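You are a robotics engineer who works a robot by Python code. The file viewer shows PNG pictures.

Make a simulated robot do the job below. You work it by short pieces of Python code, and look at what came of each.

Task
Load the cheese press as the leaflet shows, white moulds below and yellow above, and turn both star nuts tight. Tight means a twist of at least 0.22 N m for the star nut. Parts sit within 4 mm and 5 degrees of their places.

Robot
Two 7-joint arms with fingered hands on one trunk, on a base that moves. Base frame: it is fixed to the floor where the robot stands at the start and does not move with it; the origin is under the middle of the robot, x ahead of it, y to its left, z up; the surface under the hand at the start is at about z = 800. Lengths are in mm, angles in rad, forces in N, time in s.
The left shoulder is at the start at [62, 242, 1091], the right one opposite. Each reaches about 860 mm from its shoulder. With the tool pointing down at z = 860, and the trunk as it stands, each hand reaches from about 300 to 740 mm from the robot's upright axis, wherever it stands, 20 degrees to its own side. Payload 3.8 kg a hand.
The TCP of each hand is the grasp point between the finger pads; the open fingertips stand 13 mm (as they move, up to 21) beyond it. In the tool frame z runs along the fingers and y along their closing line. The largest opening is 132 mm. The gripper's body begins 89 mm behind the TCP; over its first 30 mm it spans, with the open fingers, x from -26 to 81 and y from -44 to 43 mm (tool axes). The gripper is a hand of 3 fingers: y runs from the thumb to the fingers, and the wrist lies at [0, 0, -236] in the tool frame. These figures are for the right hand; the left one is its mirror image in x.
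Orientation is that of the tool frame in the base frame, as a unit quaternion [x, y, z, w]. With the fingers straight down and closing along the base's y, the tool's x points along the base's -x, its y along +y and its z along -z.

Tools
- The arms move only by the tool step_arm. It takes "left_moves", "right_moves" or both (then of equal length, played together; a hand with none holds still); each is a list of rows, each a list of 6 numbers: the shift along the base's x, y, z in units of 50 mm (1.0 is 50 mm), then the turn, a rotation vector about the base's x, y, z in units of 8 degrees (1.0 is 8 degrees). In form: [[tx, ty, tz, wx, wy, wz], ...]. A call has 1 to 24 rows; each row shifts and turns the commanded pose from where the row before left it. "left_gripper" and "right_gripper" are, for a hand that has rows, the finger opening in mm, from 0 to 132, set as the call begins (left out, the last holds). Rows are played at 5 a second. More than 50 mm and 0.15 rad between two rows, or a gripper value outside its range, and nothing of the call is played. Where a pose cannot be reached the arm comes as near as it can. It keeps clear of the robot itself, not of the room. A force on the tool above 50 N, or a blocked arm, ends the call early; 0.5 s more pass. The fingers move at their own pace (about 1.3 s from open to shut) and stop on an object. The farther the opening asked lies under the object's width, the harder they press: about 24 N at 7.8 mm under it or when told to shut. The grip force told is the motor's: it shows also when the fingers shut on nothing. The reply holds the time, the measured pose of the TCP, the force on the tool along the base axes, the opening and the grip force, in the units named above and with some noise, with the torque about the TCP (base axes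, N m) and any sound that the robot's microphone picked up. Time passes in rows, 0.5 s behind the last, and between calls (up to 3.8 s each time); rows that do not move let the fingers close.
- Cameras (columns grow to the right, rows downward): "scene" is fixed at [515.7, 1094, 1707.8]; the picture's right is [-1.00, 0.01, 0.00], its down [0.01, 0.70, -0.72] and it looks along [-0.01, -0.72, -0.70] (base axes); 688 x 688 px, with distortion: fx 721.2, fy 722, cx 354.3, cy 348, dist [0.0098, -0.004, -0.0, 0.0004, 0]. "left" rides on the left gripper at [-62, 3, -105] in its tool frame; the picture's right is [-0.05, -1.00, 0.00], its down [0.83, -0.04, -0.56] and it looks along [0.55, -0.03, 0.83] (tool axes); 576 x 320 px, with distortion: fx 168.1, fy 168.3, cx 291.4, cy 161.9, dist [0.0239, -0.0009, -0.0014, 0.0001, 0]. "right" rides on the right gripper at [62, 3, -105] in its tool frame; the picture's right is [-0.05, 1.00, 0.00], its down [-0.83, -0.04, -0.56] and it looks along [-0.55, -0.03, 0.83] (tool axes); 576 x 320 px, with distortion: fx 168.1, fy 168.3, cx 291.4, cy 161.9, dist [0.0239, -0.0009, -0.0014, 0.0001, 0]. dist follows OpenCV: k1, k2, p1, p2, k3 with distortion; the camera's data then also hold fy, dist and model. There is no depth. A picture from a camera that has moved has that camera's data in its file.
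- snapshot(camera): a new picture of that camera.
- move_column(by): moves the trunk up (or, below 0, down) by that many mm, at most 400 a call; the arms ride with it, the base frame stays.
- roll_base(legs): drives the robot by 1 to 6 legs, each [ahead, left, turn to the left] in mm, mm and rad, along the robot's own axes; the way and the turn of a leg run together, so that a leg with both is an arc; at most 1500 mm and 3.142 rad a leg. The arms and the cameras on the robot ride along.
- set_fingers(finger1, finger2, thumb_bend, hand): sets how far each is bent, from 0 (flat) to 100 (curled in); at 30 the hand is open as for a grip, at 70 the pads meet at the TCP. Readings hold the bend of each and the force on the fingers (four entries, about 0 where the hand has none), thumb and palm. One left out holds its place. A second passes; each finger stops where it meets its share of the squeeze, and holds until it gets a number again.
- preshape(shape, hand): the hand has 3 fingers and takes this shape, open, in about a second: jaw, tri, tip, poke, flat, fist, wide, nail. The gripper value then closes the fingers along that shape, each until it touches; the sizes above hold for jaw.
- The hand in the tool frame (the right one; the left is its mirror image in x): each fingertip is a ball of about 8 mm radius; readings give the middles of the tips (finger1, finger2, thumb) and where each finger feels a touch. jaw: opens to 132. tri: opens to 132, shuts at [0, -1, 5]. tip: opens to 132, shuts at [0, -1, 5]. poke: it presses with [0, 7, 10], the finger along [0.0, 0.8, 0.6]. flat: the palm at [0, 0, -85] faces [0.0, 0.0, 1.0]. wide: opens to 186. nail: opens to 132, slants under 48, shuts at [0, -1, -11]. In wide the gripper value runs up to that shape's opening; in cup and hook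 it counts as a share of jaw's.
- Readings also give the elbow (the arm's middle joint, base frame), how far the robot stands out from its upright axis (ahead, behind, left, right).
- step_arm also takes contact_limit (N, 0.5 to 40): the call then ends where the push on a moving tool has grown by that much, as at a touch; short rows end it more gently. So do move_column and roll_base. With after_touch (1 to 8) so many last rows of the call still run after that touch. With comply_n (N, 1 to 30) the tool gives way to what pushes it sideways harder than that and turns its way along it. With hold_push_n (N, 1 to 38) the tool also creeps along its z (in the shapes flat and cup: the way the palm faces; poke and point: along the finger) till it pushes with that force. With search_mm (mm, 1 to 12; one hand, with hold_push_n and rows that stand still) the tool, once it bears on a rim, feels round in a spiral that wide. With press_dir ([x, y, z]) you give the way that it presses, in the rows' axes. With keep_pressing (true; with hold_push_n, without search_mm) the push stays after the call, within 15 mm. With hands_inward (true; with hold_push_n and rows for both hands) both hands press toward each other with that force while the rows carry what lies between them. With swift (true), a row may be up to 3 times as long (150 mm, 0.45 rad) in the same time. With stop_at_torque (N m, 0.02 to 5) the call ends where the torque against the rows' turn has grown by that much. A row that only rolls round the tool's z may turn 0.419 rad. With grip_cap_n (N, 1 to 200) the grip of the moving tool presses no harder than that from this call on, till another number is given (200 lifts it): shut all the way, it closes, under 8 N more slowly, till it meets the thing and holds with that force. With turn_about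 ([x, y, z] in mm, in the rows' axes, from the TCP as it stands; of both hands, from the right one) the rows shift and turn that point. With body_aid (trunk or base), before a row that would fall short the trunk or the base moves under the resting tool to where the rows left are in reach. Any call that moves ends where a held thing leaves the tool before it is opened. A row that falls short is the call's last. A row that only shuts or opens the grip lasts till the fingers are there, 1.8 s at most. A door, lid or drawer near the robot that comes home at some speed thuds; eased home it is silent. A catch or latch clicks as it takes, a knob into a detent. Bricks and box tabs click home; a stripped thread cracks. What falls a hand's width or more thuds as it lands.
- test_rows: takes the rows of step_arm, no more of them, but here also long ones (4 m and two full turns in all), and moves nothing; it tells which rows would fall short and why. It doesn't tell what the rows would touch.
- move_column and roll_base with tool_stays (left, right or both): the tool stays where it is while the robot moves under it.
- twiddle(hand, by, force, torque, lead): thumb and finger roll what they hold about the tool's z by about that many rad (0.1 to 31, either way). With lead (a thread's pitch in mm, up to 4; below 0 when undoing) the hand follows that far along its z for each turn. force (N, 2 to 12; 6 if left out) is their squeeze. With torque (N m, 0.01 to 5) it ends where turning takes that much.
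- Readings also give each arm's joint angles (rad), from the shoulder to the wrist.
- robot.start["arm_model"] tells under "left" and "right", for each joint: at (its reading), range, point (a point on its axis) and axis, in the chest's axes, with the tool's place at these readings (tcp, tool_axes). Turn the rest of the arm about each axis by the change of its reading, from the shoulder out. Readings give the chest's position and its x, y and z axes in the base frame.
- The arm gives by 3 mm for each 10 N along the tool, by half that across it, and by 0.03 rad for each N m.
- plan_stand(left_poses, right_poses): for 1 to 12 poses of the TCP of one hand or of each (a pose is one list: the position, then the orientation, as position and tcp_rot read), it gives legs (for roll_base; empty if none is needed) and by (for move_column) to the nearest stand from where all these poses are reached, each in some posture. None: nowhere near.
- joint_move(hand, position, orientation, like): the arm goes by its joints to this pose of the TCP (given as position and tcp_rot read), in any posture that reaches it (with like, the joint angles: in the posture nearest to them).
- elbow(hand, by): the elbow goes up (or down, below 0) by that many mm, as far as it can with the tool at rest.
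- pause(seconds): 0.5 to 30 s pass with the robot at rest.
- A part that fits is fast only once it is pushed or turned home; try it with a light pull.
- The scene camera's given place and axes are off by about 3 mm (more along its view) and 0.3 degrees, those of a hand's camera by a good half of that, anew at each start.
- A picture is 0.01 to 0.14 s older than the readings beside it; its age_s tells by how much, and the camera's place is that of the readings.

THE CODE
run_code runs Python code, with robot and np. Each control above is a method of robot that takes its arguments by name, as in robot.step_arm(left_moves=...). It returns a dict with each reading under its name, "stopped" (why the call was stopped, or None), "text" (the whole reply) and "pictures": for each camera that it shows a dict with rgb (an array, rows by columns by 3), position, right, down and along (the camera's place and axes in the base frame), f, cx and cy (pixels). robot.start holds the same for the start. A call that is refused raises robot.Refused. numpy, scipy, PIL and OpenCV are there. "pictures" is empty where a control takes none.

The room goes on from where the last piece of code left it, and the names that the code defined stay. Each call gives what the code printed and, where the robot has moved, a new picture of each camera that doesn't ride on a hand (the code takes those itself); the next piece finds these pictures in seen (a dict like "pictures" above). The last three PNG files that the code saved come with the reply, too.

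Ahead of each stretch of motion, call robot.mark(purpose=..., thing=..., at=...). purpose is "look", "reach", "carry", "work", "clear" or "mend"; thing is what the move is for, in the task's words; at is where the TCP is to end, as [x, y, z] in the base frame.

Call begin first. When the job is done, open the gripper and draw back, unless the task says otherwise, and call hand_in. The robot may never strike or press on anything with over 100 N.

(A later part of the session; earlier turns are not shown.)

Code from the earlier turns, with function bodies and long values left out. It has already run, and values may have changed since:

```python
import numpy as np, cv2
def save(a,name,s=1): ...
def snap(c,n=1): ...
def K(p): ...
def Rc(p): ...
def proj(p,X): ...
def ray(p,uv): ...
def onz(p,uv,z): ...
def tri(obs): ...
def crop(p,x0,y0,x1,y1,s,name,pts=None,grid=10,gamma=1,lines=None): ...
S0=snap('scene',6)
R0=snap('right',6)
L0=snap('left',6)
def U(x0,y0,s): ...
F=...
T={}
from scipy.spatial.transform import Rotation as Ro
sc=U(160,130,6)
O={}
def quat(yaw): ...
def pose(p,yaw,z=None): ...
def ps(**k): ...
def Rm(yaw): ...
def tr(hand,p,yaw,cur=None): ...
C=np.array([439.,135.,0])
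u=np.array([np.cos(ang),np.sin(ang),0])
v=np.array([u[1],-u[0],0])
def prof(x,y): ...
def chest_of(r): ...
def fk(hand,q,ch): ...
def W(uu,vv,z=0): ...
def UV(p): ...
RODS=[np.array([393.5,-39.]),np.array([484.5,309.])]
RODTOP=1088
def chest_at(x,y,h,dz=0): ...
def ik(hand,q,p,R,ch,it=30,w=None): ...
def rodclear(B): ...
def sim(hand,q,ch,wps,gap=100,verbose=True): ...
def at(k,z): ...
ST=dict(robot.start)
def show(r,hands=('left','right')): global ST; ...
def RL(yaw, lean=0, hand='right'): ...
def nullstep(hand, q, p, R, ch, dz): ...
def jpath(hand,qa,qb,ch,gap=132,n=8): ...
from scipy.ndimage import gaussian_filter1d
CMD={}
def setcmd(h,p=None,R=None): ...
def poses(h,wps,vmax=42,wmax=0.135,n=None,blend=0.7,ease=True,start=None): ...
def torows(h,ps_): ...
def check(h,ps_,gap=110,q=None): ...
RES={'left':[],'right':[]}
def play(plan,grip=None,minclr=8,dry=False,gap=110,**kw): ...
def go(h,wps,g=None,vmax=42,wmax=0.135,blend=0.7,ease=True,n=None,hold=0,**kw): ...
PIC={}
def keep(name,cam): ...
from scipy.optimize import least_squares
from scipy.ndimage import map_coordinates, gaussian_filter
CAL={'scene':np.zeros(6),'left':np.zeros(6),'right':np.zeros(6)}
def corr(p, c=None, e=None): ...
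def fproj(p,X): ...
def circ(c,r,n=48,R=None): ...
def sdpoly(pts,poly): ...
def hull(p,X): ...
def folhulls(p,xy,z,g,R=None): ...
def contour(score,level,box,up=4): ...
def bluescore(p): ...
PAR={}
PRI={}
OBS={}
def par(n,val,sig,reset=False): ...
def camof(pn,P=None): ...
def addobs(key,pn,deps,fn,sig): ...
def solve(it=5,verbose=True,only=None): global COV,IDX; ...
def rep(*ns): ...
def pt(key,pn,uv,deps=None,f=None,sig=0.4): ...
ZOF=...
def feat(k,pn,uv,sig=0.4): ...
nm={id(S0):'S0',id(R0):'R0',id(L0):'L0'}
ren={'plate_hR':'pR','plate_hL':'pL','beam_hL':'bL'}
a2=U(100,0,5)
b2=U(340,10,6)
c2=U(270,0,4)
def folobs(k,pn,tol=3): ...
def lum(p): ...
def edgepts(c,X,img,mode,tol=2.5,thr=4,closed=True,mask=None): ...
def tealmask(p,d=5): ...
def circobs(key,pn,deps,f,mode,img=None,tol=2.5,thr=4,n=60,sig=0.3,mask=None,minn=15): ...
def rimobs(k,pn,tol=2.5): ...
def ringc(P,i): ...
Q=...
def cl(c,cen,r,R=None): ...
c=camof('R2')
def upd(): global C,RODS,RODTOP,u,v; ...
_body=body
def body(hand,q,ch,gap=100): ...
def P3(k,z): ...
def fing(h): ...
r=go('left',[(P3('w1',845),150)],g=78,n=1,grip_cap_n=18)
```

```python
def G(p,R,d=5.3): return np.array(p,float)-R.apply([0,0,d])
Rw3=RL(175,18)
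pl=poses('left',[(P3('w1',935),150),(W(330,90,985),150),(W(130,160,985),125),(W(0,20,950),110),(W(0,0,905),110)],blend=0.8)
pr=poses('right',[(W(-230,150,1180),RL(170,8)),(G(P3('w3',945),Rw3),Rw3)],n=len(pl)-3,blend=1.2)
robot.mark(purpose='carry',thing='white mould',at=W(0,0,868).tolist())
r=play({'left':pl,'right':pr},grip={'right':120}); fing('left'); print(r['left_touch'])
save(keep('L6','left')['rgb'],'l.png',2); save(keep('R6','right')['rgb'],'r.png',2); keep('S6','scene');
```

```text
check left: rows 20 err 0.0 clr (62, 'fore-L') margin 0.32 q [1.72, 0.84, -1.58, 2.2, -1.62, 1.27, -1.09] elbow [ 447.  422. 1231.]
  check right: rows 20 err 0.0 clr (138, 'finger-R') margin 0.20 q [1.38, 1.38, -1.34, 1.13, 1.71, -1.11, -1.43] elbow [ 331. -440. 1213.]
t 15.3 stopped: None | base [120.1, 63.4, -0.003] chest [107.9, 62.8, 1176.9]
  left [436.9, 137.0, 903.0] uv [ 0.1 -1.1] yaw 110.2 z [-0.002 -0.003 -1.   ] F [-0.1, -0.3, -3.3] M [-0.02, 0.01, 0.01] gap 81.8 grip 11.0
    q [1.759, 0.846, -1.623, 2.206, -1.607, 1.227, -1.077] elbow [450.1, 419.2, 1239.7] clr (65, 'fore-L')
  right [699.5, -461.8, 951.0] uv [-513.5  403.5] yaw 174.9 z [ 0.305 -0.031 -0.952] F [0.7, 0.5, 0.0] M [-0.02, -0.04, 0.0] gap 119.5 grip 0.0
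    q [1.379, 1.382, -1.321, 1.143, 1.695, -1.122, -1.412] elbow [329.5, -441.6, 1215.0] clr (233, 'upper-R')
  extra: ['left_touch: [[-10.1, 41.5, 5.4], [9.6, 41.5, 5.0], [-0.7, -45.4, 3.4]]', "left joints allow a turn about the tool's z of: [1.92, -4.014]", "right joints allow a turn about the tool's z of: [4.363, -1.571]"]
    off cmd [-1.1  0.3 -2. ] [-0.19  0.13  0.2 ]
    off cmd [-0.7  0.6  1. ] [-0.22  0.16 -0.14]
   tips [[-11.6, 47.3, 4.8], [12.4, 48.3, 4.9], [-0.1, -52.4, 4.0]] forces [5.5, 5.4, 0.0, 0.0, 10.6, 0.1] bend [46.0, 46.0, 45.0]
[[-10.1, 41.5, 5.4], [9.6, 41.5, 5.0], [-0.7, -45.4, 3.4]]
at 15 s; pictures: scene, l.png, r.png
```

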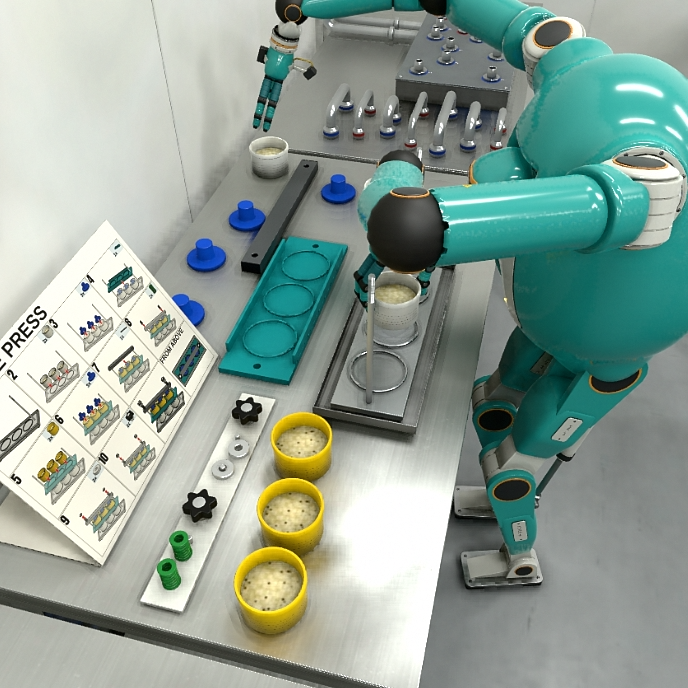

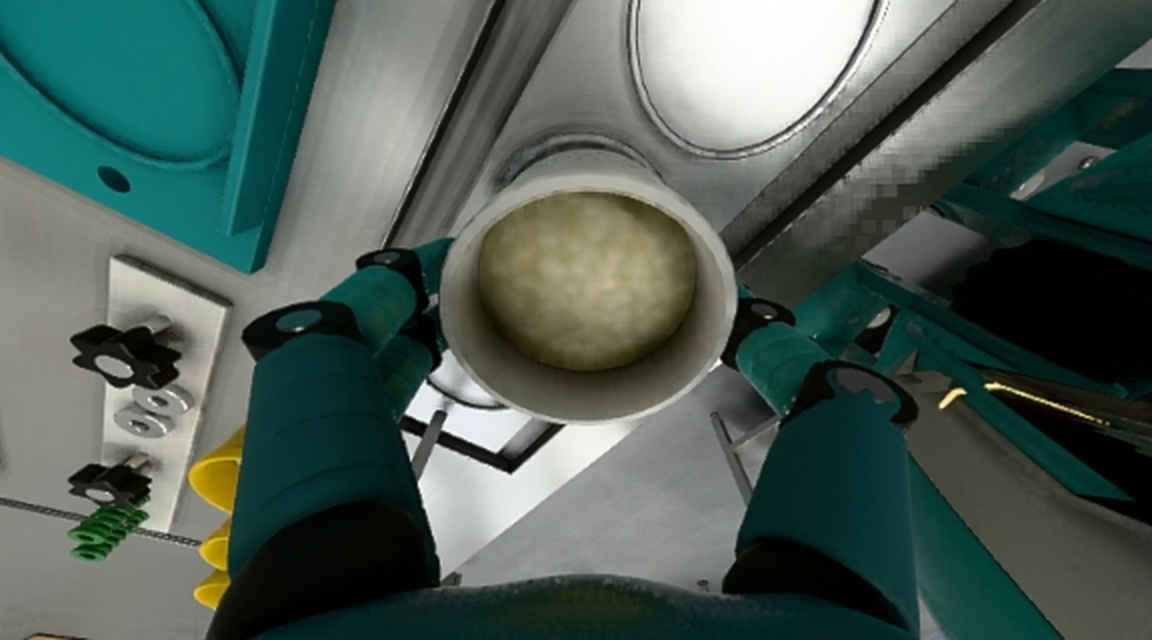

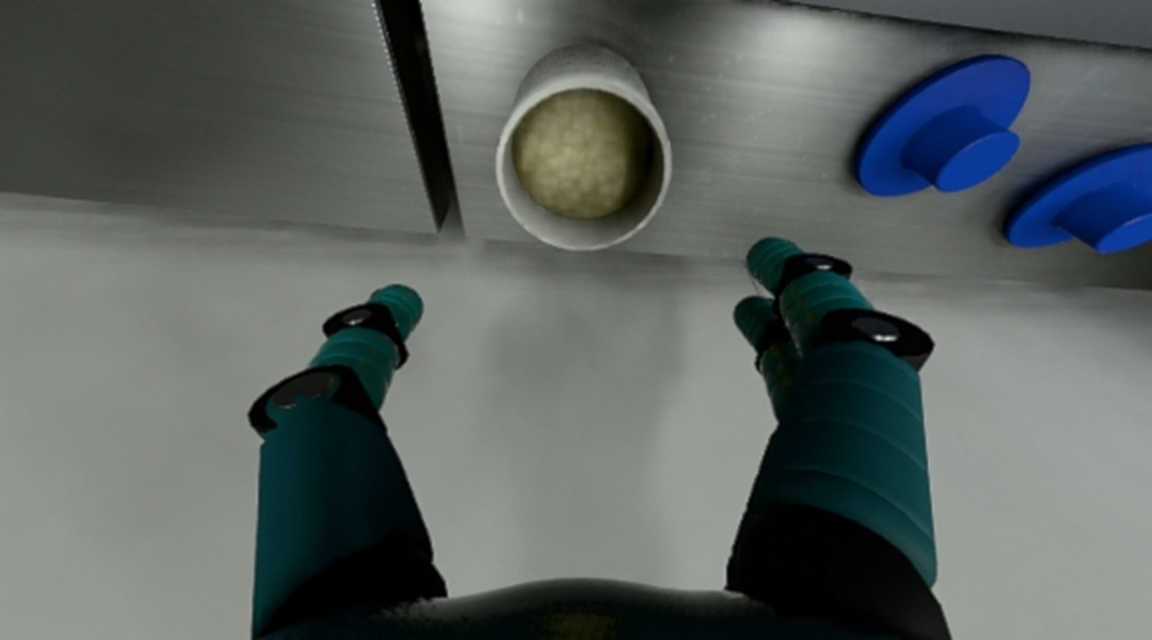

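```python
par('mo',[45,41],2) # rim outer, inner radius
def mouldfit(pn,cen0,name='a.png',s=6,tol=4,free_tilt=True,outer=True):
    # rim of a mould seen from near by: outer and inner edge; returns its centre and tilt
    c=camof(pn); x=np.r_[cen0,0,0]; ro,ri=PAR['mo']
    for t in (tol,2.0):
        R=Ro.from_rotvec([x[3]/100,x[4]/100,0]).as_matrix()
        qo=edgepts(c,circ(x[:3],ro,80,R),lum(c),'abs',t,3,mask=tealmask(c,3)); qi=edgepts(c,circ(x[:3],ri,80,R),lum(c),'up',t*.8,3)
        def f(x):
            R=Ro.from_rotvec([x[3]/100,x[4]/100,0]).as_matrix()
            return np.r_[sdpoly(qo,fproj(c,circ(x[:3],ro,120,R))),sdpoly(qi,fproj(c,circ(x[:3],ri,120,R))),x[3:]/(2 if free_tilt else .05),(x[2]-cen0[2])/2]
        o=least_squares(f,x,loss='cauchy',f_scale=.4,diff_step=None,x_scale=1,jac='3-point'); x=o.x
    A=fproj(c,circ(x[:3],ro,60)); b=np.r_[np.maximum(A.min(0)-25,0),np.minimum(A.max(0)+12,c['rgb'].shape[1::-1])].astype(int)
    R=Ro.from_rotvec([x[3]/100,x[4]/100,0]).as_matrix()
    if name: crop(c,*b,s,name,pts=np.r_[qo,qi],lines=[cl(c,x[:3],ro,R),cl(c,x[:3],ri,R)])
    print('rim',x[:3].round(1),'uv',UV(x[:3]).round(1),'tilt deg',np.degrees(x[3:]/100).round(1),'res',np.median(abs(o.fun)).round(2)); return x
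for k in('fD','fE'): folobs(k,'R6',4)
rimobs('w3','R6',4); solve(3)
for k in('fD','fE'): folobs(k,'R6',1.5)
rimobs('w3','R6',2)
def rimedges(k,pn,tol=3):
    m=tealmask(PIC[pn],3)
    a=circobs(k+'o',pn,[k,'mg','zt','mo'],lambda P:(np.r_[P[k],P['zt']+P['mg'][1]],P['mo'][0]),'abs',tol=tol,mask=m)
    b=circobs(k+'i',pn,[k,'mg','zt','mo'],lambda P:(np.r_[P[k],P['zt']+P['mg'][1]],P['mo'][1]),'up',tol=tol,mask=m); return np.r_[a,b]
for t in(3,1.5):
    q4=rimedges('w1','L4',t+1); q3=rimedges('w1','L3',t*.7); q6=rimedges('w3','R6',t*.7); solve(3)
rep('mo','mg','fg','zt','w1','w3','c_left','c_right','c_scene','e_L4','e_L3','e_R6')
c=camof('L4'); crop(c,205,70,385,225,6,'b.png',pts=q4,lines=[cl(c,P3('w1',PAR['zt']+PAR['mg'][1]),r_) for r_ in PAR['mo']])
x=mouldfit('L6',W(0,0,919))
c=camof('L6'); crop(c,230,0,460,110,6,'c.png',lines=[cl(c,np.r_[ringc(PAR,i),PAR['zb']+2],48) for i in(-1,0)])
```

```text
median res 0.17 worst [(('rodL_top', 'R0'), np.float64(2.09)), (('tray_c1', 'R0'), np.float64(0.95)), (('base_c2', 'L2'), np.float64(0.89)), (('plate_c', 'R0'), np.float64(0.7)), (('base_c2', 'R2'), np.float64(0.65)), (('rodL_top', 'R2'), np.float64(0.65)), (('tray_c1', 'L2'), np.float64(0.64)), (('tray_c2', 'S0'), np.float64(0.63))]
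median res 0.18 worst [(('rodL_top', 'R0'), np.float64(2.1)), (('tray_c1', 'R0'), np.float64(0.96)), (('base_c2', 'L2'), np.float64(0.89)), (('w1i', 'L4'), np.float64(0.88)), (('plate_c', 'R0'), np.float64(0.69)), (('base_c2', 'R2'), np.float64(0.65)), (('rodL_top', 'R2'), np.float64(0.65)), (('tray_c1', 'L2'), np.float64(0.63))]
median res 0.17 worst [(('rodL_top', 'R0'), np.float64(2.11)), (('tray_c1', 'R0'), np.float64(0.97)), (('base_c2', 'L2'), np.float64(0.9)), (('plate_c', 'R0'), np.float64(0.69)), (('rodL_top', 'R2'), np.float64(0.65)), (('base_c2', 'R2'), np.float64(0.65)), (('tray_c1', 'S0'), np.float64(0.63)), (('tray_c1', 'L2'), np.float64(0.63))]
mo [45.5 41.8] +- [0.1 0.1]
mg [43.6 56.6] +- [0.1 0.3]
fg [39.1  4.7 16.8 38.5] +- [0.1 0.4 0.2 0.3]
zt [804.1] +- [1.2]
w1 [470.7 585.9] +- [1. 1.]
w3 [ 701.6 -460.7] +- [1.2 1.2]
c_left [-0.3 -0.8  1.  -1.2  1.   1.5] +- [0.9 1.  1.  1.4 1.2 1.3]
c_right [-0.4  0.6 -1.2  0.   2.1  1. ] +- [1.  1.  1.1 1.2 1.  1.1]
c_scene [ 1.   0.4  6.7 -0.   2.5 -1.4] +- [1.3 1.2 1.7 0.7 0.9 0.9]
e_L4 [-0.2 -0.4  0.2 -0.1  0.   0.1] +- [0.5 0.5 0.5 1.4 1.4 1.5]
e_L3 [ 0.   0.4 -0.3 -0.3 -0.4  0.2] +- [0.5 0.5 0.5 1.4 1.4 1.3]
e_R6 [-0.2 -0.3  0.2  0.  -0.6  1.5] +- [0.6 0.5 0.6 1.4 1.3 1.1]
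rim [437.2 136.5 918.4] uv [-4.000e-01 -8.000e-01  9.184e+02] tilt deg [ 2.2 -0.2] res 0.58
at 15 s; pictures: b.png, a.png, c.png
```

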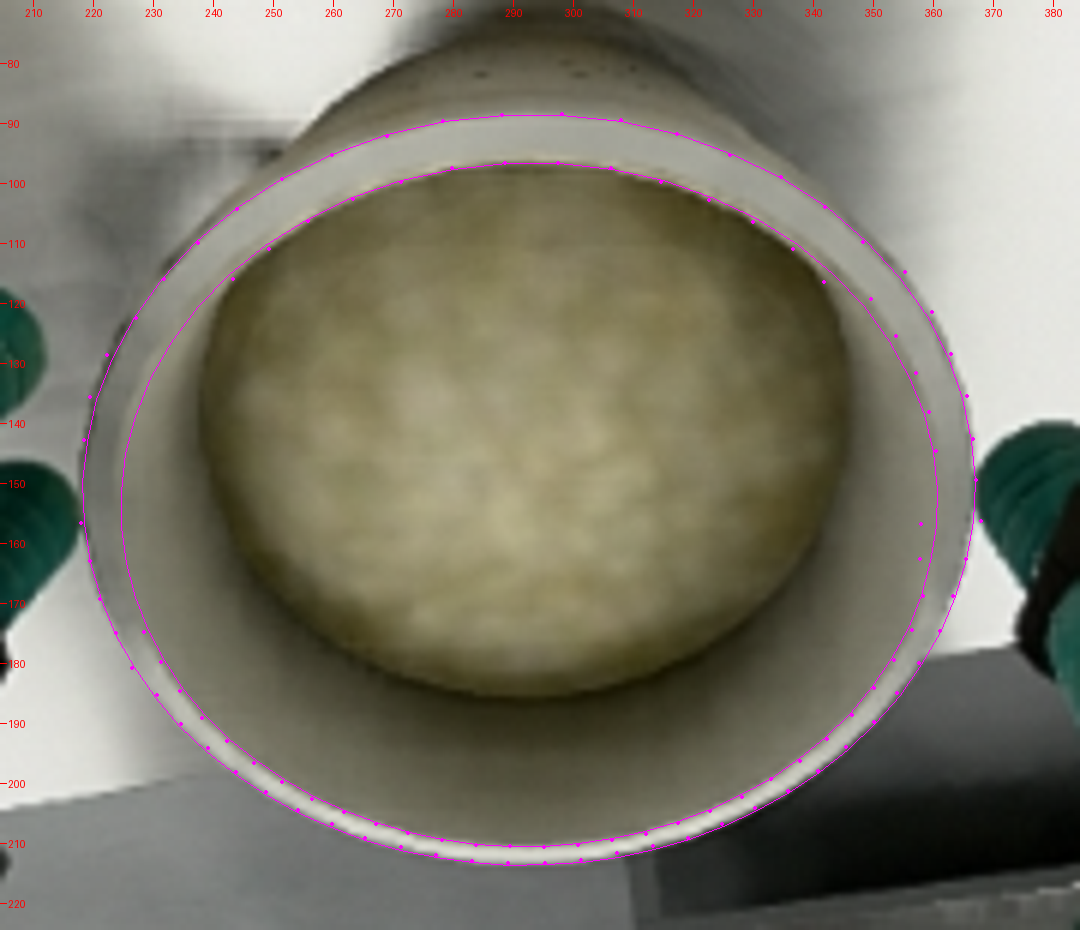

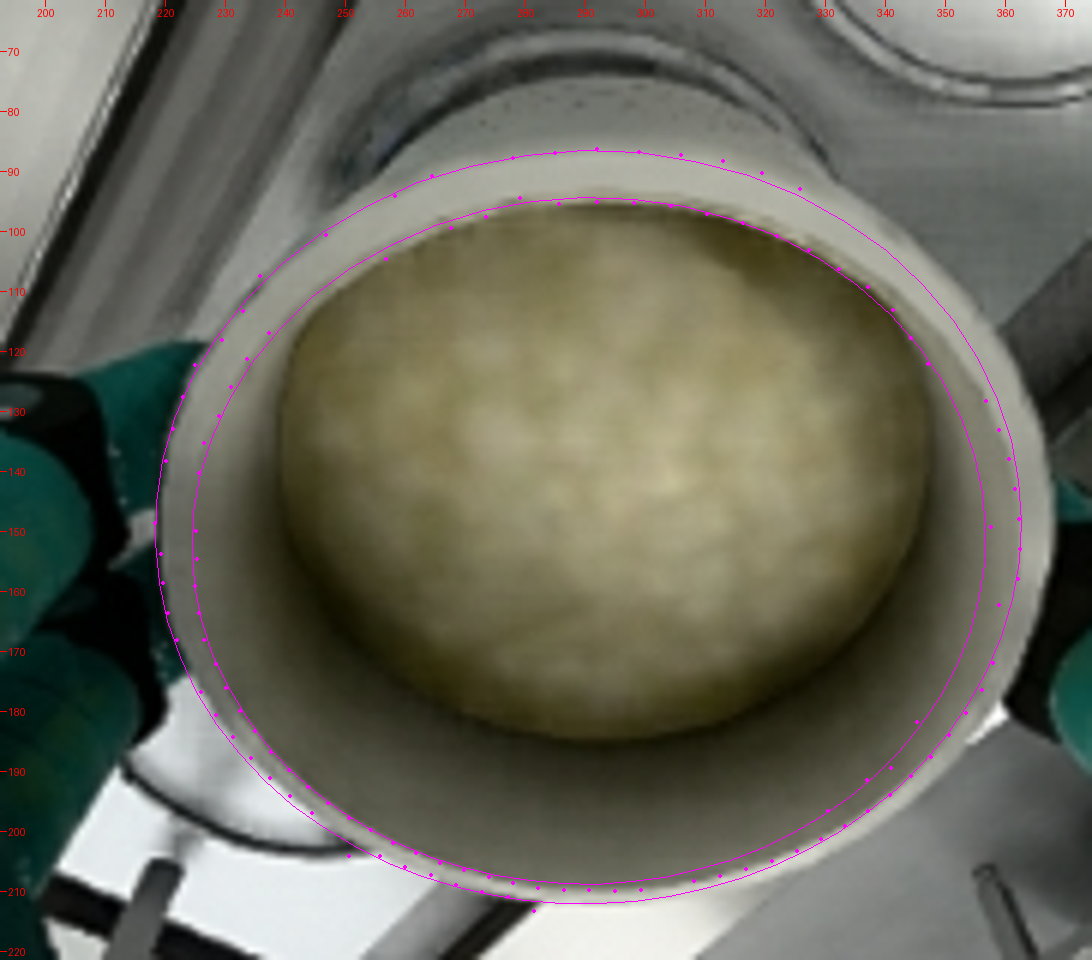

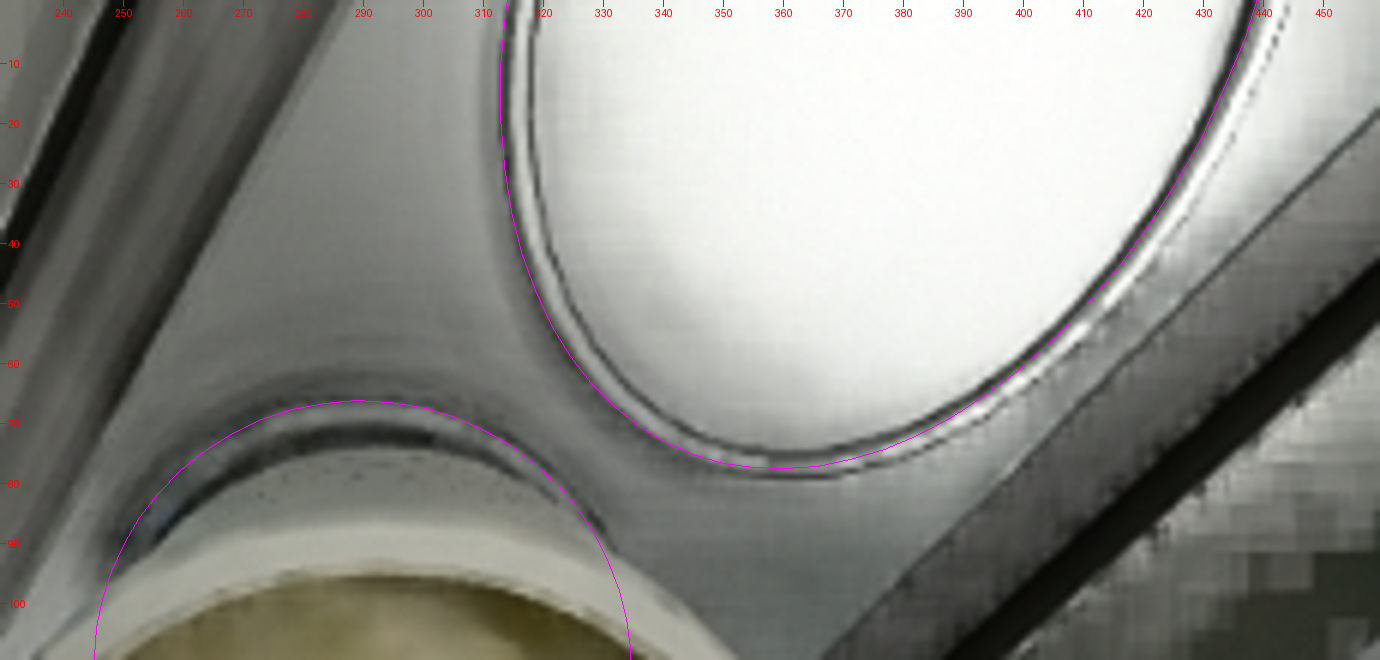

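```python
def ringobs(i,pn,tol=3,mask=None):
    c=camof(pn); dist=np.linalg.norm(np.r_[ringc(PAR,i),828]-c['position']); w=max(1.1,2.0*c['f']/dist)
    m=tealmask(c) if mask is None else (mask|tealmask(c))
    return circobs('ring%d'%i,pn,['rodL','rodR','rg','zb'],lambda P:(np.r_[ringc(P,i),P['zb']+2],P['rg'][0]),('ridge',w),tol=tol,mask=m,sig=.4,n=90)
def diskmask(c,cen,r,pad=2):
    m=np.zeros(c['rgb'].shape[:2],np.uint8); cv2.fillConvexPoly(m,hull(c,np.vstack([circ(x_,r) for x_ in cen])).round().astype(np.int32),1)
    return cv2.dilate(m,np.ones((2*pad+1,2*pad+1),np.uint8))>0
def blob(pn,uv,rad,img=None,dark=True):
    c=PIC[pn]; img=lum(c) if img is None else img; uv=np.array(uv,float)
    for _ in range(3):
        yy,xx=np.mgrid[0:img.shape[0],0:img.shape[1]]; d=np.hypot(xx-uv[0],yy-uv[1]); bg=np.median(img[(d>rad)&(d<rad+1.5)])
        w=(bg-img) if dark else (img-bg); w=w*(d<=rad); top=np.percentile(w[d<=rad*.45+.3],70); w=np.clip((w-.2*top)/(.6*top),0,1)
        uv=np.array([(w*xx).sum(),(w*yy).sum()])/w.sum()
    return uv
uv=blob('L6',(57,89.5),11); print(uv,fproj(camof('L6'),P3('pL',PAR['zpl']))); feat('pL','L6',uv,.4)
m6=diskmask(camof('L6'),[W(0,0,918),W(0,0,862)],45)
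for tol in(4,2):
    Q={}
    for i in(-1,0): Q[i]=ringobs(i,'L6',tol+.5,m6)
    for pn in('R0','R1','R2','L0','L1','L2'):
        for i in(-1,0,1): ringobs(i,pn,tol*.5)
    solve(3)
rep('rg','zb','zt','rodL','rodR','c_left','c_right','c_scene','e_L6','e_L2','e_R2'); upd()
c=camof('L6'); crop(c,230,0,460,110,6,'c.png',pts=np.r_[Q[-1],Q[0]],lines=[cl(c,np.r_[ringc(PAR,i),PAR['zb']+2],PAR['rg'][0]) for i in(-1,0)])
x=mouldfit('L6',W(0,-2,920),tol=3,free_tilt=False)
for k in('L3','L4','L5','L6'):
    p=PIC[k]; st=p['st']; R=Ro.from_quat(st['left_tcp_rot']); print(k,R.inv().apply(p['position']-st['left_position']).round(1))
```

```text
[56.56952465 89.26513538] [[55.94252816 88.83448677]]
median res 0.17 worst [(('rodL_top', 'R0'), np.float64(2.24)), (('base_c2', 'S0'), np.float64(1.09)), (('base_c2', 'L2'), np.float64(1.06)), (('tray_c1', 'R0'), np.float64(0.96)), (('base_c2', 'R2'), np.float64(0.95)), (('base_c1', 'R0'), np.float64(0.78)), (('rodR_top', 'L2'), np.float64(0.7)), (('plate_c', 'R0'), np.float64(0.69))]
median res 0.17 worst [(('rodL_top', 'R0'), np.float64(2.29)), (('base_c2', 'S0'), np.float64(1.28)), (('base_c2', 'L2'), np.float64(1.1)), (('tray_c1', 'R0'), np.float64(0.96)), (('base_c2', 'R2'), np.float64(0.94)), (('base_c1', 'R0'), np.float64(0.91)), (('rodR_top', 'L2'), np.float64(0.77)), (('plate_c', 'R0'), np.float64(0.69))]
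rg [ 47.5 110.    3. ] +- [0.1 0.2 3. ]
zb [829.4] +- [1.2]
zt [804.2] +- [1.1]
rodL [483.1 311.8] +- [0.7 0.7]
rodR [392.4 -36.2] +- [0.7 0.8]
c_left [-0.9 -0.9  1.2 -2.1  1.4  1.3] +- [0.7 0.8 1.  1.3 1.1 1.2]
c_right [-0.   0.4 -1.6  0.3  1.9  1.2] +- [0.8 0.9 1.  1.1 1.  1.1]
c_scene [ 0.7  0.6  6.3 -0.   2.9 -1.3] +- [1.2 1.2 1.5 0.7 0.9 0.9]
e_L6 [-0.3 -0.4  0.2  0.2 -0.2 -0.7] +- [0.6 0.6 0.5 1.5 1.3 1.3]
e_L2 [-0.2 -0.3 -0.1  0.5 -0.1  1.3] +- [0.5 0.5 0.5 1.1 0.9 0.9]
e_R2 [ 0.6  0.1  0.3 -0.2 -1.   0.5] +- [0.5 0.5 0.4 1.  0.9 0.8]
rim [436.9 135.6 921. ] uv [-2.30e+00 -2.00e-01  9.21e+02] tilt deg [-0. -0.] res 0.36
L3 [ -63.     2.1 -104.4]
L4 [ -61.7    1.6 -105.5]
L5 [ -60.7    2.  -105.5]
L6 [ -61.7    2.7 -106.8]
at 15 s; pictures: c.png, a.png
```

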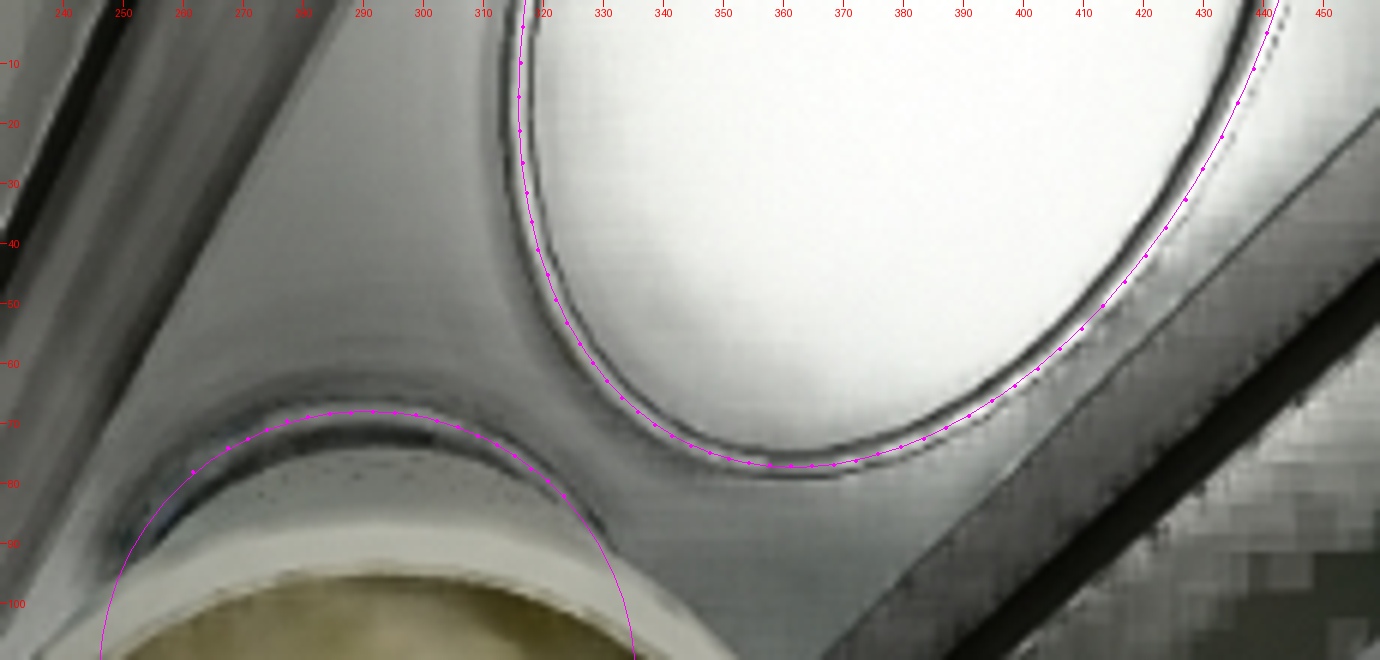

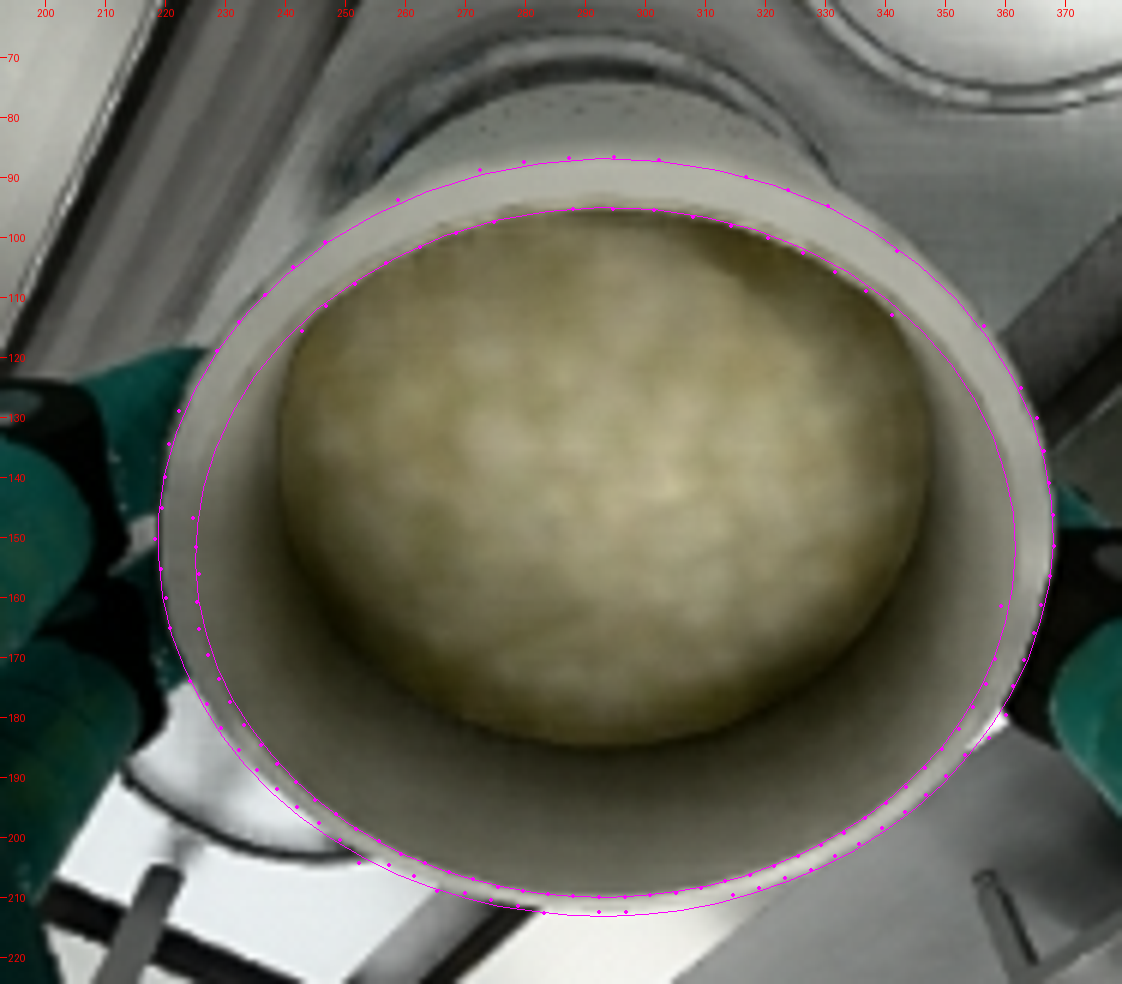

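```python
def ringobs(i,pn,tol=3,mask=None):
    c=camof(pn); dist=np.linalg.norm(np.r_[ringc(PAR,i),828]-c['position']); w=max(1.1,2.0*c['f']/dist)
    m=tealmask(c) if mask is None else (mask|tealmask(c))
    return circobs('ring%d'%i,pn,['rodL','rodR','rg','zb'],lambda P:(np.r_[ringc(P,i),P['zb']+P['rg'][2]],P['rg'][0]),('ridge',w),tol=tol,mask=m,sig=.4,n=90)
for i in(-1,0): Q[i]=ringobs(i,'L6',2,m6)
for pn in('R0','R1','R2','L0','L1','L2'):
    for i in(-1,0,1): ringobs(i,pn,1)
solve(4); upd(); rep('rg','zb','zt','rodL','rodR','zrod','w3','w2')
x=mouldfit('L6',W(-2,0,921),tol=2,free_tilt=False,name=None)
d=W(0,0)-np.r_[x[:2],0]; p=CMD['left'][0]+d; print(d)
r=go('left',[(np.r_[p[:2],880],None),(np.r_[p[:2],864],None)],vmax=8,contact_limit=5); fing('left')
save(keep('L7','left')['rgb'],'l.png',2)
```

```text
median res 0.17 worst [(('rodL_top', 'R0'), np.float64(2.3)), (('base_c2', 'L2'), np.float64(0.99)), (('tray_c1', 'R0'), np.float64(0.98)), (('rodR_top', 'L2'), np.float64(0.76)), (('plate_c', 'R0'), np.float64(0.7)), (('base_c2', 'R2'), np.float64(0.66)), (('tray_c1', 'S0'), np.float64(0.64)), (('tray_c1', 'L2'), np.float64(0.63))]
rg [ 47.4 109.9   4.4] +- [0.1 0.2 0.8]
zb [827.9] +- [1.2]
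zt [804.3] +- [1.1]
rodL [483.  311.9] +- [0.7 0.7]
rodR [392.2 -36.3] +- [0.7 0.8]
zrod [1086.7] +- [1.1]
w3 [ 701.  -460.3] +- [1. 1.]
w2 [ 434.  -283.7] +- [0.8 0.9]
rim [436.6 135.6 921.4] uv [-2.400e+00 -4.000e-01  9.214e+02] tilt deg [-0. -0.] res 0.42
[0.98329122 2.23645453 0.        ]
  check left: rows 7 err 0.0 clr (36, 'fore-L') margin 0.31 q [1.69, 0.81, -1.68, 2.17, -1.71, 1.19, -1.07] elbow [ 453.  415. 1214.]
t 17.6 stopped: stopped in row 7 (left hand): the force on the tool changed by as much as was asked; the commanded pose now lies on the row's line, as far along as the tool got | base [120.1, 63.4, -0.003] chest [107.7, 62.8, 1177.0]
  left [439.7, 138.0, 872.0] uv [0.7 2. ] yaw 110.2 z [-0.001 -0.004 -1.   ] F [-1.1, 0.2, -1.6] M [0.02, -0.04, 0.0] gap 81.8 grip 11.1
    q [1.702, 0.82, -1.665, 2.176, -1.691, 1.197, -1.072] elbow [450.7, 417.9, 1219.1] clr (40, 'fore-L')
  extra: ['left_touch: [[-9.9, 41.8, 5.5], [10.1, 42.1, 5.6], [-0.4, -46.8, 3.8]]', "left joints allow a turn about the tool's z of: [1.92, -4.189]", "stopped in row 7 (left hand): the force on the tool changed by as much as was asked; the commanded pose now lies on the row's line, as far along as the tool got"]
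   tips [[-11.6, 47.3, 4.8], [12.4, 48.3, 4.9], [-0.1, -52.4, 4.0]] forces [5.6, 5.6, 0.0, 0.0, 10.8, 0.0] bend [46.0, 46.0, 45.0]
at 18 s; pictures: scene, l.png
```

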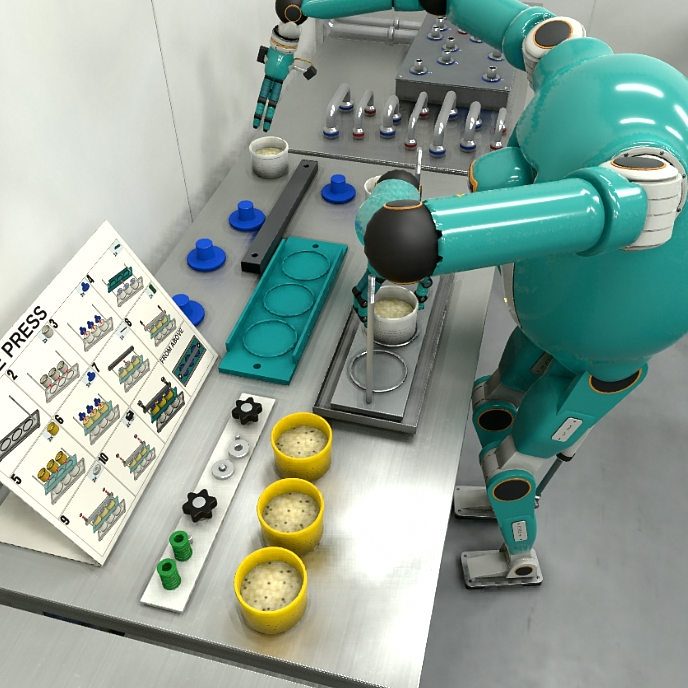

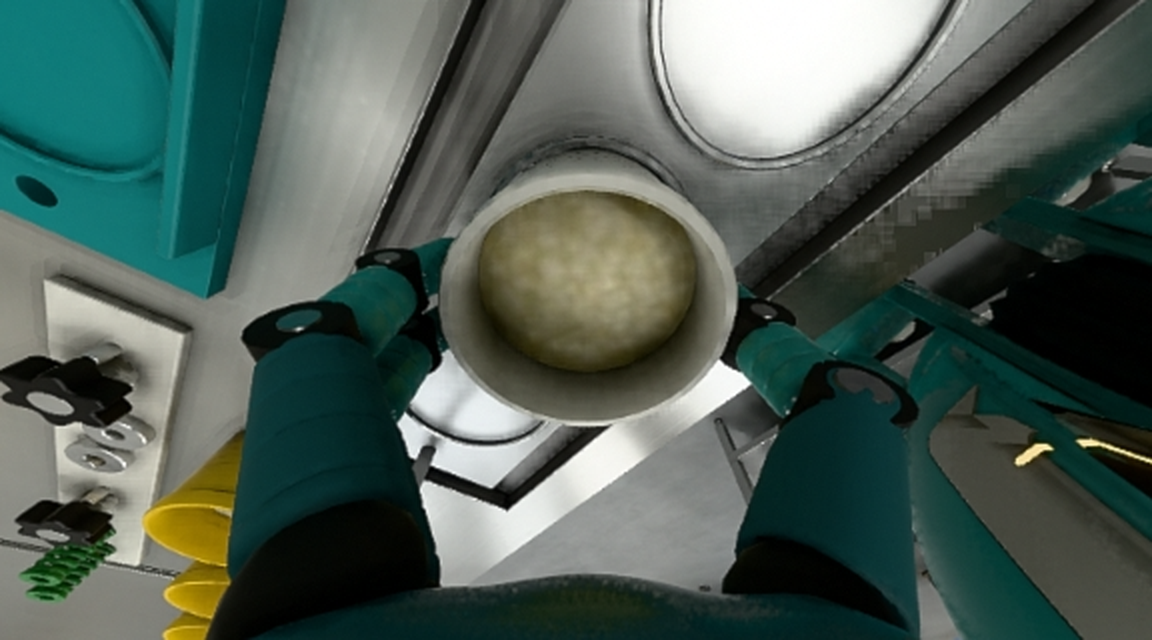

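```python
keep('S7','scene')
m7=diskmask(camof('L7'),[W(0,0,888),W(0,0,830)],45.5,1)
for tol in(3,1.5):
    for i in(-1,0,1): Q[i]=ringobs(i,'L7',tol,m7)
    solve(3)
upd(); rep('rg','zb','zt','e_L7'); print(PIC['L7']['position'],PIC['L6']['position'],PIC['L5']['position'])
x=mouldfit('L7',W(0,0,888),tol=3,free_tilt=False,name=None)
c=camof('L7'); crop(c,225,50,365,125,9,'a.png',lines=[cl(c,np.r_[ringc(PAR,0),PAR['zb']+PAR['rg'][2]],PAR['rg'][0]),cl(c,x[:3]-[0,0,56.6],44)])
c=camof('S7'); crop(c,350,280,440,375,11,'b.png',lines=[cl(c,np.r_[ringc(PAR,0),PAR['zb']+PAR['rg'][2]],PAR['rg'][0]),cl(c,x[:3],44)])
c=camof('S7'); crop(c,350,280,440,375,11,'c.png')
```

```text
median res 0.17 worst [(('rodL_top', 'R0'), np.float64(2.27)), (('base_c2', 'L2'), np.float64(0.98)), (('tray_c1', 'R0'), np.float64(0.98)), (('plate_c', 'R0'), np.float64(0.69)), (('rodR_top', 'L2'), np.float64(0.68)), (('base_c2', 'R2'), np.float64(0.66)), (('tray_c1', 'S0'), np.float64(0.64)), (('tray_c1', 'L2'), np.float64(0.63))]
median res 0.17 worst [(('rodL_top', 'R0'), np.float64(2.28)), (('base_c2', 'L2'), np.float64(0.98)), (('tray_c1', 'R0'), np.float64(0.98)), (('plate_c', 'R0'), np.float64(0.69)), (('rodR_top', 'L2'), np.float64(0.68)), (('base_c2', 'R2'), np.float64(0.66)), (('tray_c1', 'S0'), np.float64(0.64)), (('tray_c1', 'L2'), np.float64(0.63))]
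rg [ 47.4 109.9   4.6] +- [0.1 0.2 0.8]
zb [827.9] +- [1.2]
zt [804.2] +- [1.1]
e_L7 [0.1 0.4 0.5 0.2 0.2 0.5] +- [0.5 0.5 0.5 1.4 1.4 1.3]
[464.4  81.6 977.7] [ 461.    80.4 1009.9] [524.9 559.7 949.1]
rim [438.9 137.  889. ] uv [-2.00e-01  1.50e+00  8.89e+02] tilt deg [-0. -0.] res 0.39
at 18 s; pictures: a.png, b.png, c.png
```

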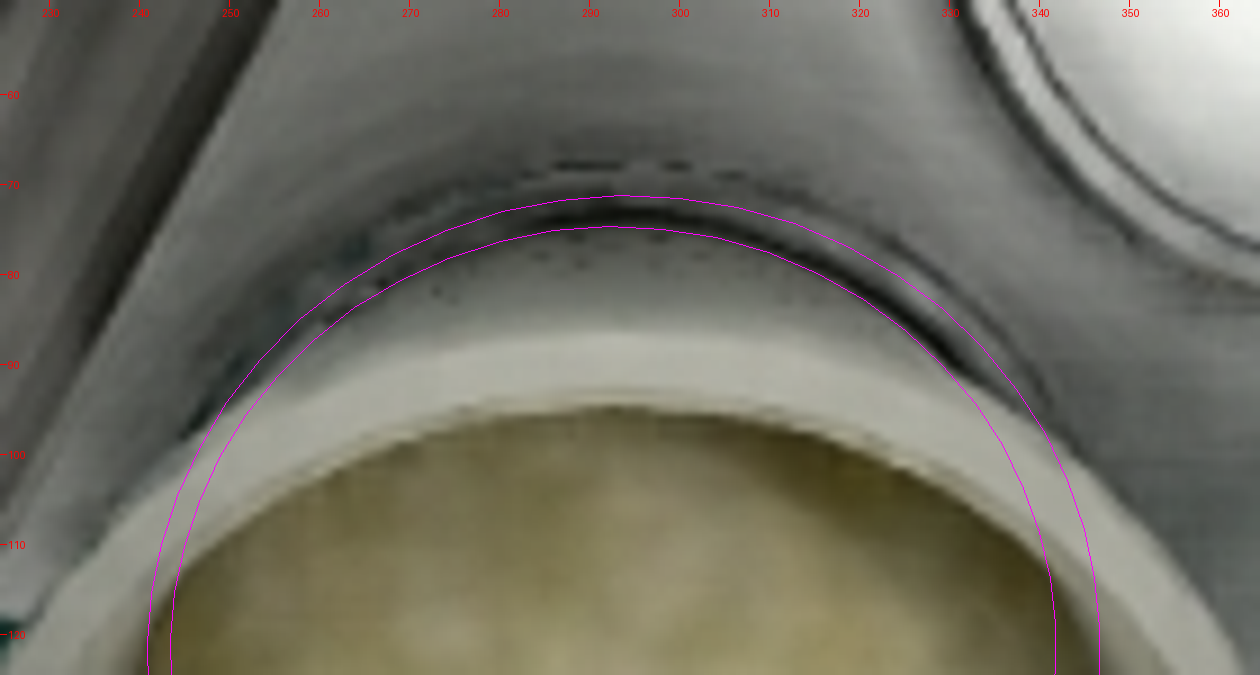

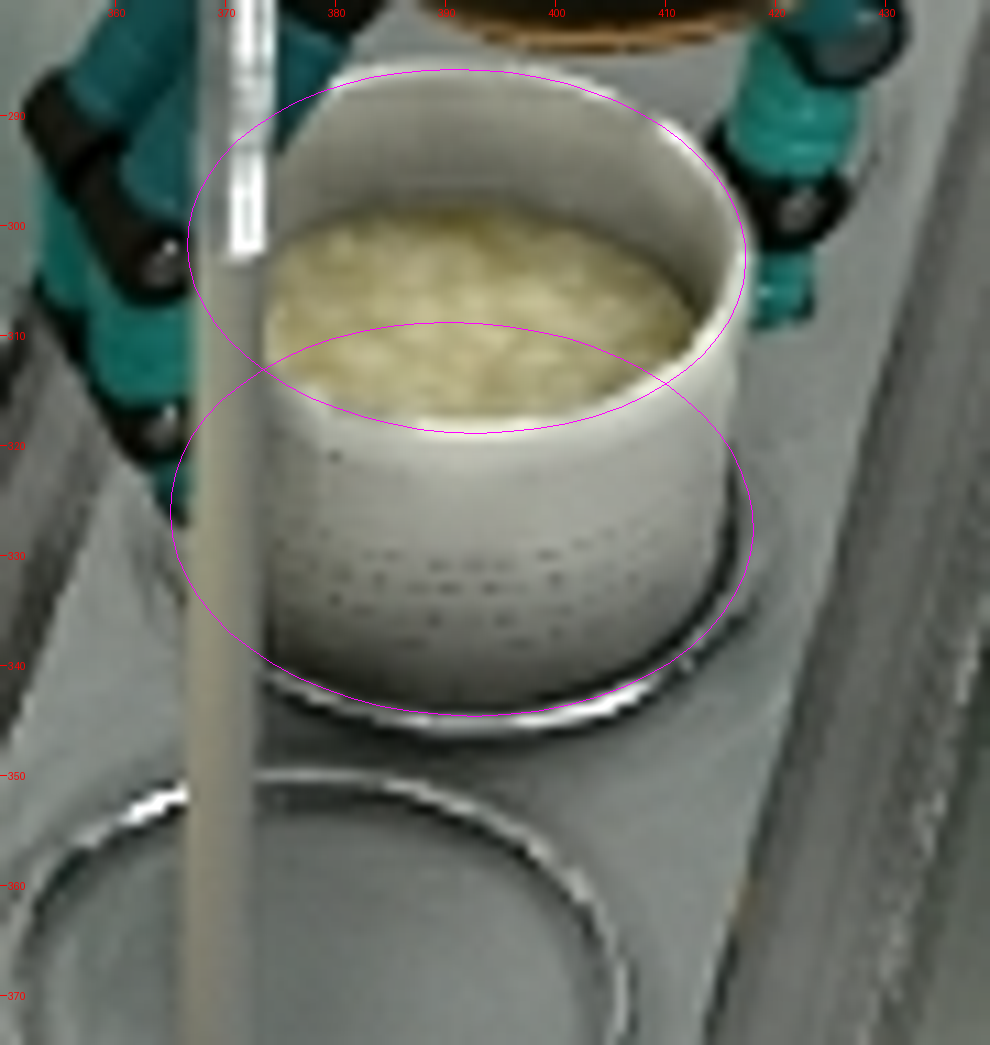

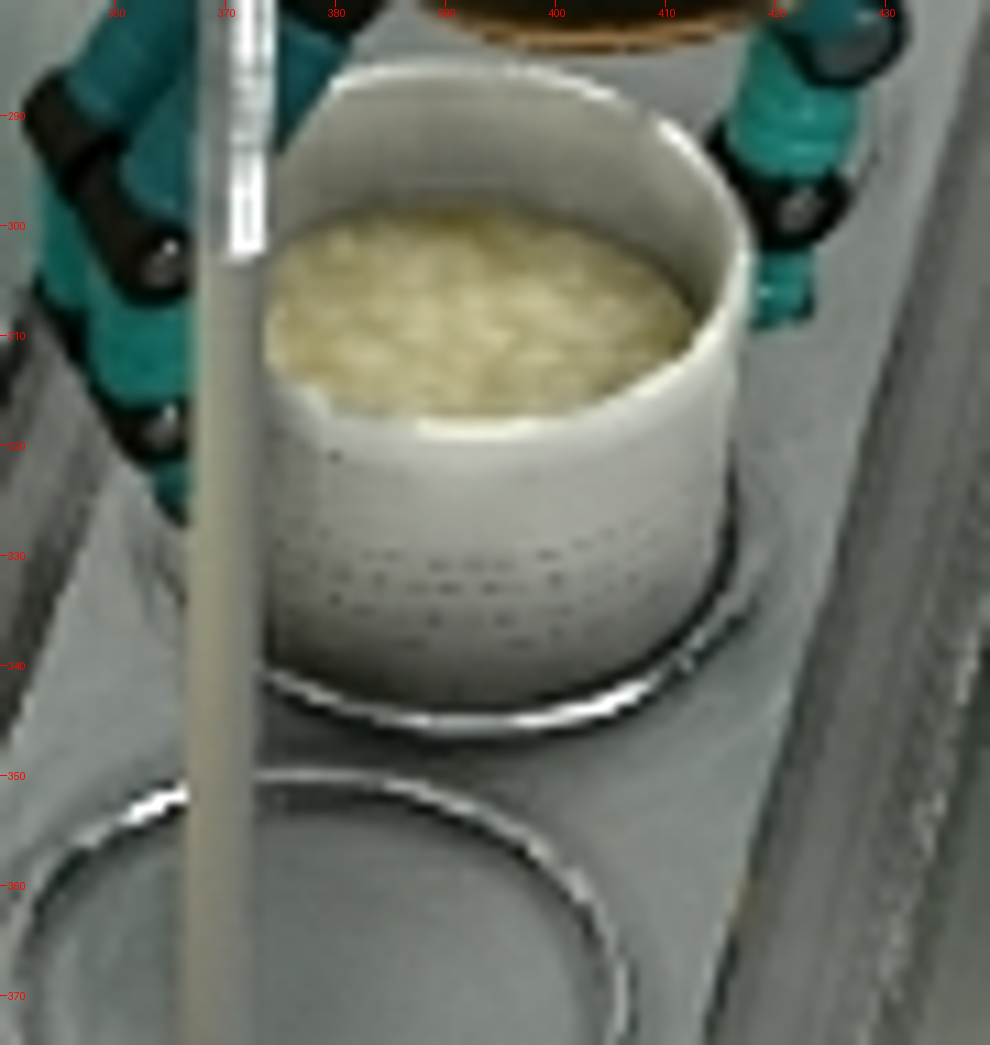

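```python
def play(plan,grip=None,minclr=8,dry=False,gap=110,**kw):
    n=max(len(x) for x in plan.values())
    for h in plan:
        plan[h]=list(plan[h])+[plan[h][-1]]*(n-len(plan[h]))
        em,cl,_=check(h,plan[h],gap)
        if not dry and (em>2 or cl<minclr): raise RuntimeError('plan not safe')
    if dry: return
    start={h:CMD[h] for h in plan}
    for i in range(0,n,24):
        a={h+'_moves':torows(h,plan[h][i:i+24]) for h in plan}
        for h,g in (grip or {}).items(): a[h+'_gripper']=g
        r=robot.step_arm(**a,**kw)
        for h in plan: CMD[h]=plan[h][i:i+24][-1]
        if r['stopped'] or i+24>=n: break
    show(r,tuple(plan))
    for h in plan:
        m=np.array(r[h+'_position'])
        if r['stopped']:
            L=[start[h]]+plan[h]; best=None
            for (a,Ra),(b,Rb) in zip(L[:-1],L[1:]):
                t=np.clip((m-a)@(b-a)/max((b-a)@(b-a),1e-9),0,1); q=a+t*(b-a); dd=np.linalg.norm(q-m)
                if best is None or dd<best[0]: best=(dd,q,Ro.from_rotvec((Rb*Ra.inv()).as_rotvec()*t)*Ra)
            CMD[h]=(best[1],best[2])
        d=m-CMD[h][0]; dr=(Ro.from_quat(r[h+'_tcp_rot'])*CMD[h][1].inv()).as_rotvec(); RES[h].append(np.r_[d,dr]); print('    off cmd',d.round(1),np.degrees(dr).round(2))
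    return r
CMD['left']=(np.r_[p[:2],872.3],Rm(110))
p2=CMD['left'][0]-1.8*v
r=go('left',[(p2,None),(p2-[0,0,8],None)],vmax=2.5,ease=False,blend=0,contact_limit=4); fing('left')
keep('L8','left'); print(PIC['L8']['position'])
x=mouldfit('L8',W(0,0,885),tol=3,free_tilt=False,name=None)
```

```text
check left: rows 4 err 0.0 clr (36, 'fore-L') margin 0.33 q [1.69, 0.81, -1.68, 2.18, -1.71, 1.19, -1.06] elbow [ 452.  416. 1214.]
t 18.7 stopped: stopped in row 3 (left hand): the force on the tool changed by as much as was asked; the commanded pose now lies on the row's line, as far along as the tool got | base [120.1, 63.4, -0.003] chest [107.7, 62.8, 1176.9]
  left [438.1, 138.8, 871.3] uv [1.3 0.2] yaw 110.2 z [ 0.002 -0.004 -1.   ] F [-0.1, 0.6, -1.4] M [0.02, -0.04, 0.04] gap 81.8 grip 11.7
    q [1.7, 0.819, -1.665, 2.182, -1.695, 1.199, -1.065] elbow [450.6, 420.8, 1214.3] clr (40, 'fore-L')
  extra: ['left_touch: [[-10.2, 43.1, 4.9], [10.2, 42.0, 3.9], [-1.1, -45.2, 3.8]]', "left joints allow a turn about the tool's z of: [1.92, -4.189]", "stopped in row 3 (left hand): the force on the tool changed by as much as was asked; the commanded pose now lies on the row's line, as far along as the tool got"]
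    off cmd [ 0.1 -0.4 -0.6] [-0.23 -0.12  0.2 ]
   tips [[-11.6, 47.3, 4.8], [12.4, 48.3, 4.9], [-0.1, -52.4, 4.0]] forces [5.8, 5.8, 0.0, 0.0, 11.1, 0.1] bend [46.0, 46.0, 45.0]
[463.1  82.4 977.8]
rim [437.2 137.6 886.4] uv [-1.000e-01 -4.000e-01  8.864e+02] tilt deg [0. 0.] res 0.39
at 19 s; pictures: scene
```

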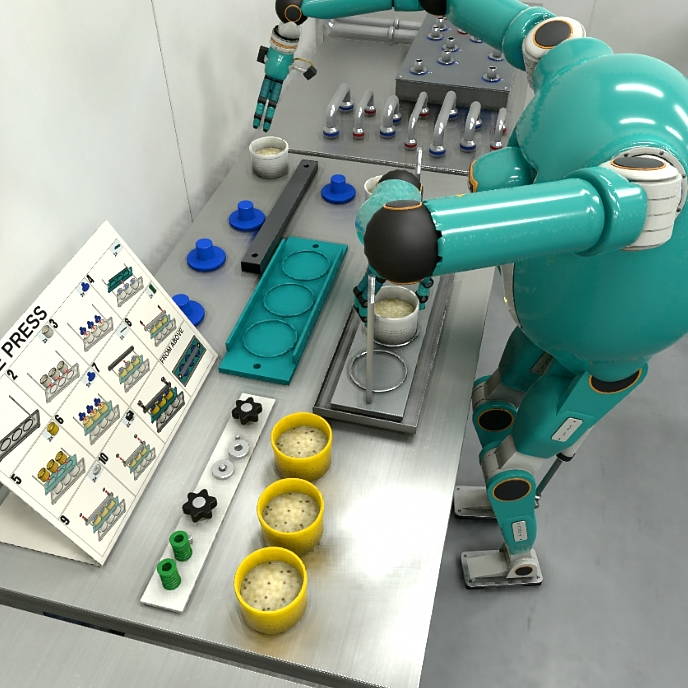

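```python
zr=PAR['zt'][0]+PAR['mg'][1]
c=camof('R6'); crop(c,240,10,345,130,9,'a.png',lines=[cl(c,P3('w3',zr-h_),44) for h_ in(56,60)],gamma=.7)
c=camof('S0'); crop(c,225,505,420,640,7,'b.png',lines=[cl(c,P3(k,zr-h_),44)[::1] for h_ in(60,) for k in('w1','y3')])
c=camof('L8'); crop(c,225,50,365,125,9,'c.png',gamma=.8)
```

```text
at 19 s; pictures: a.png, b.png, c.png
```

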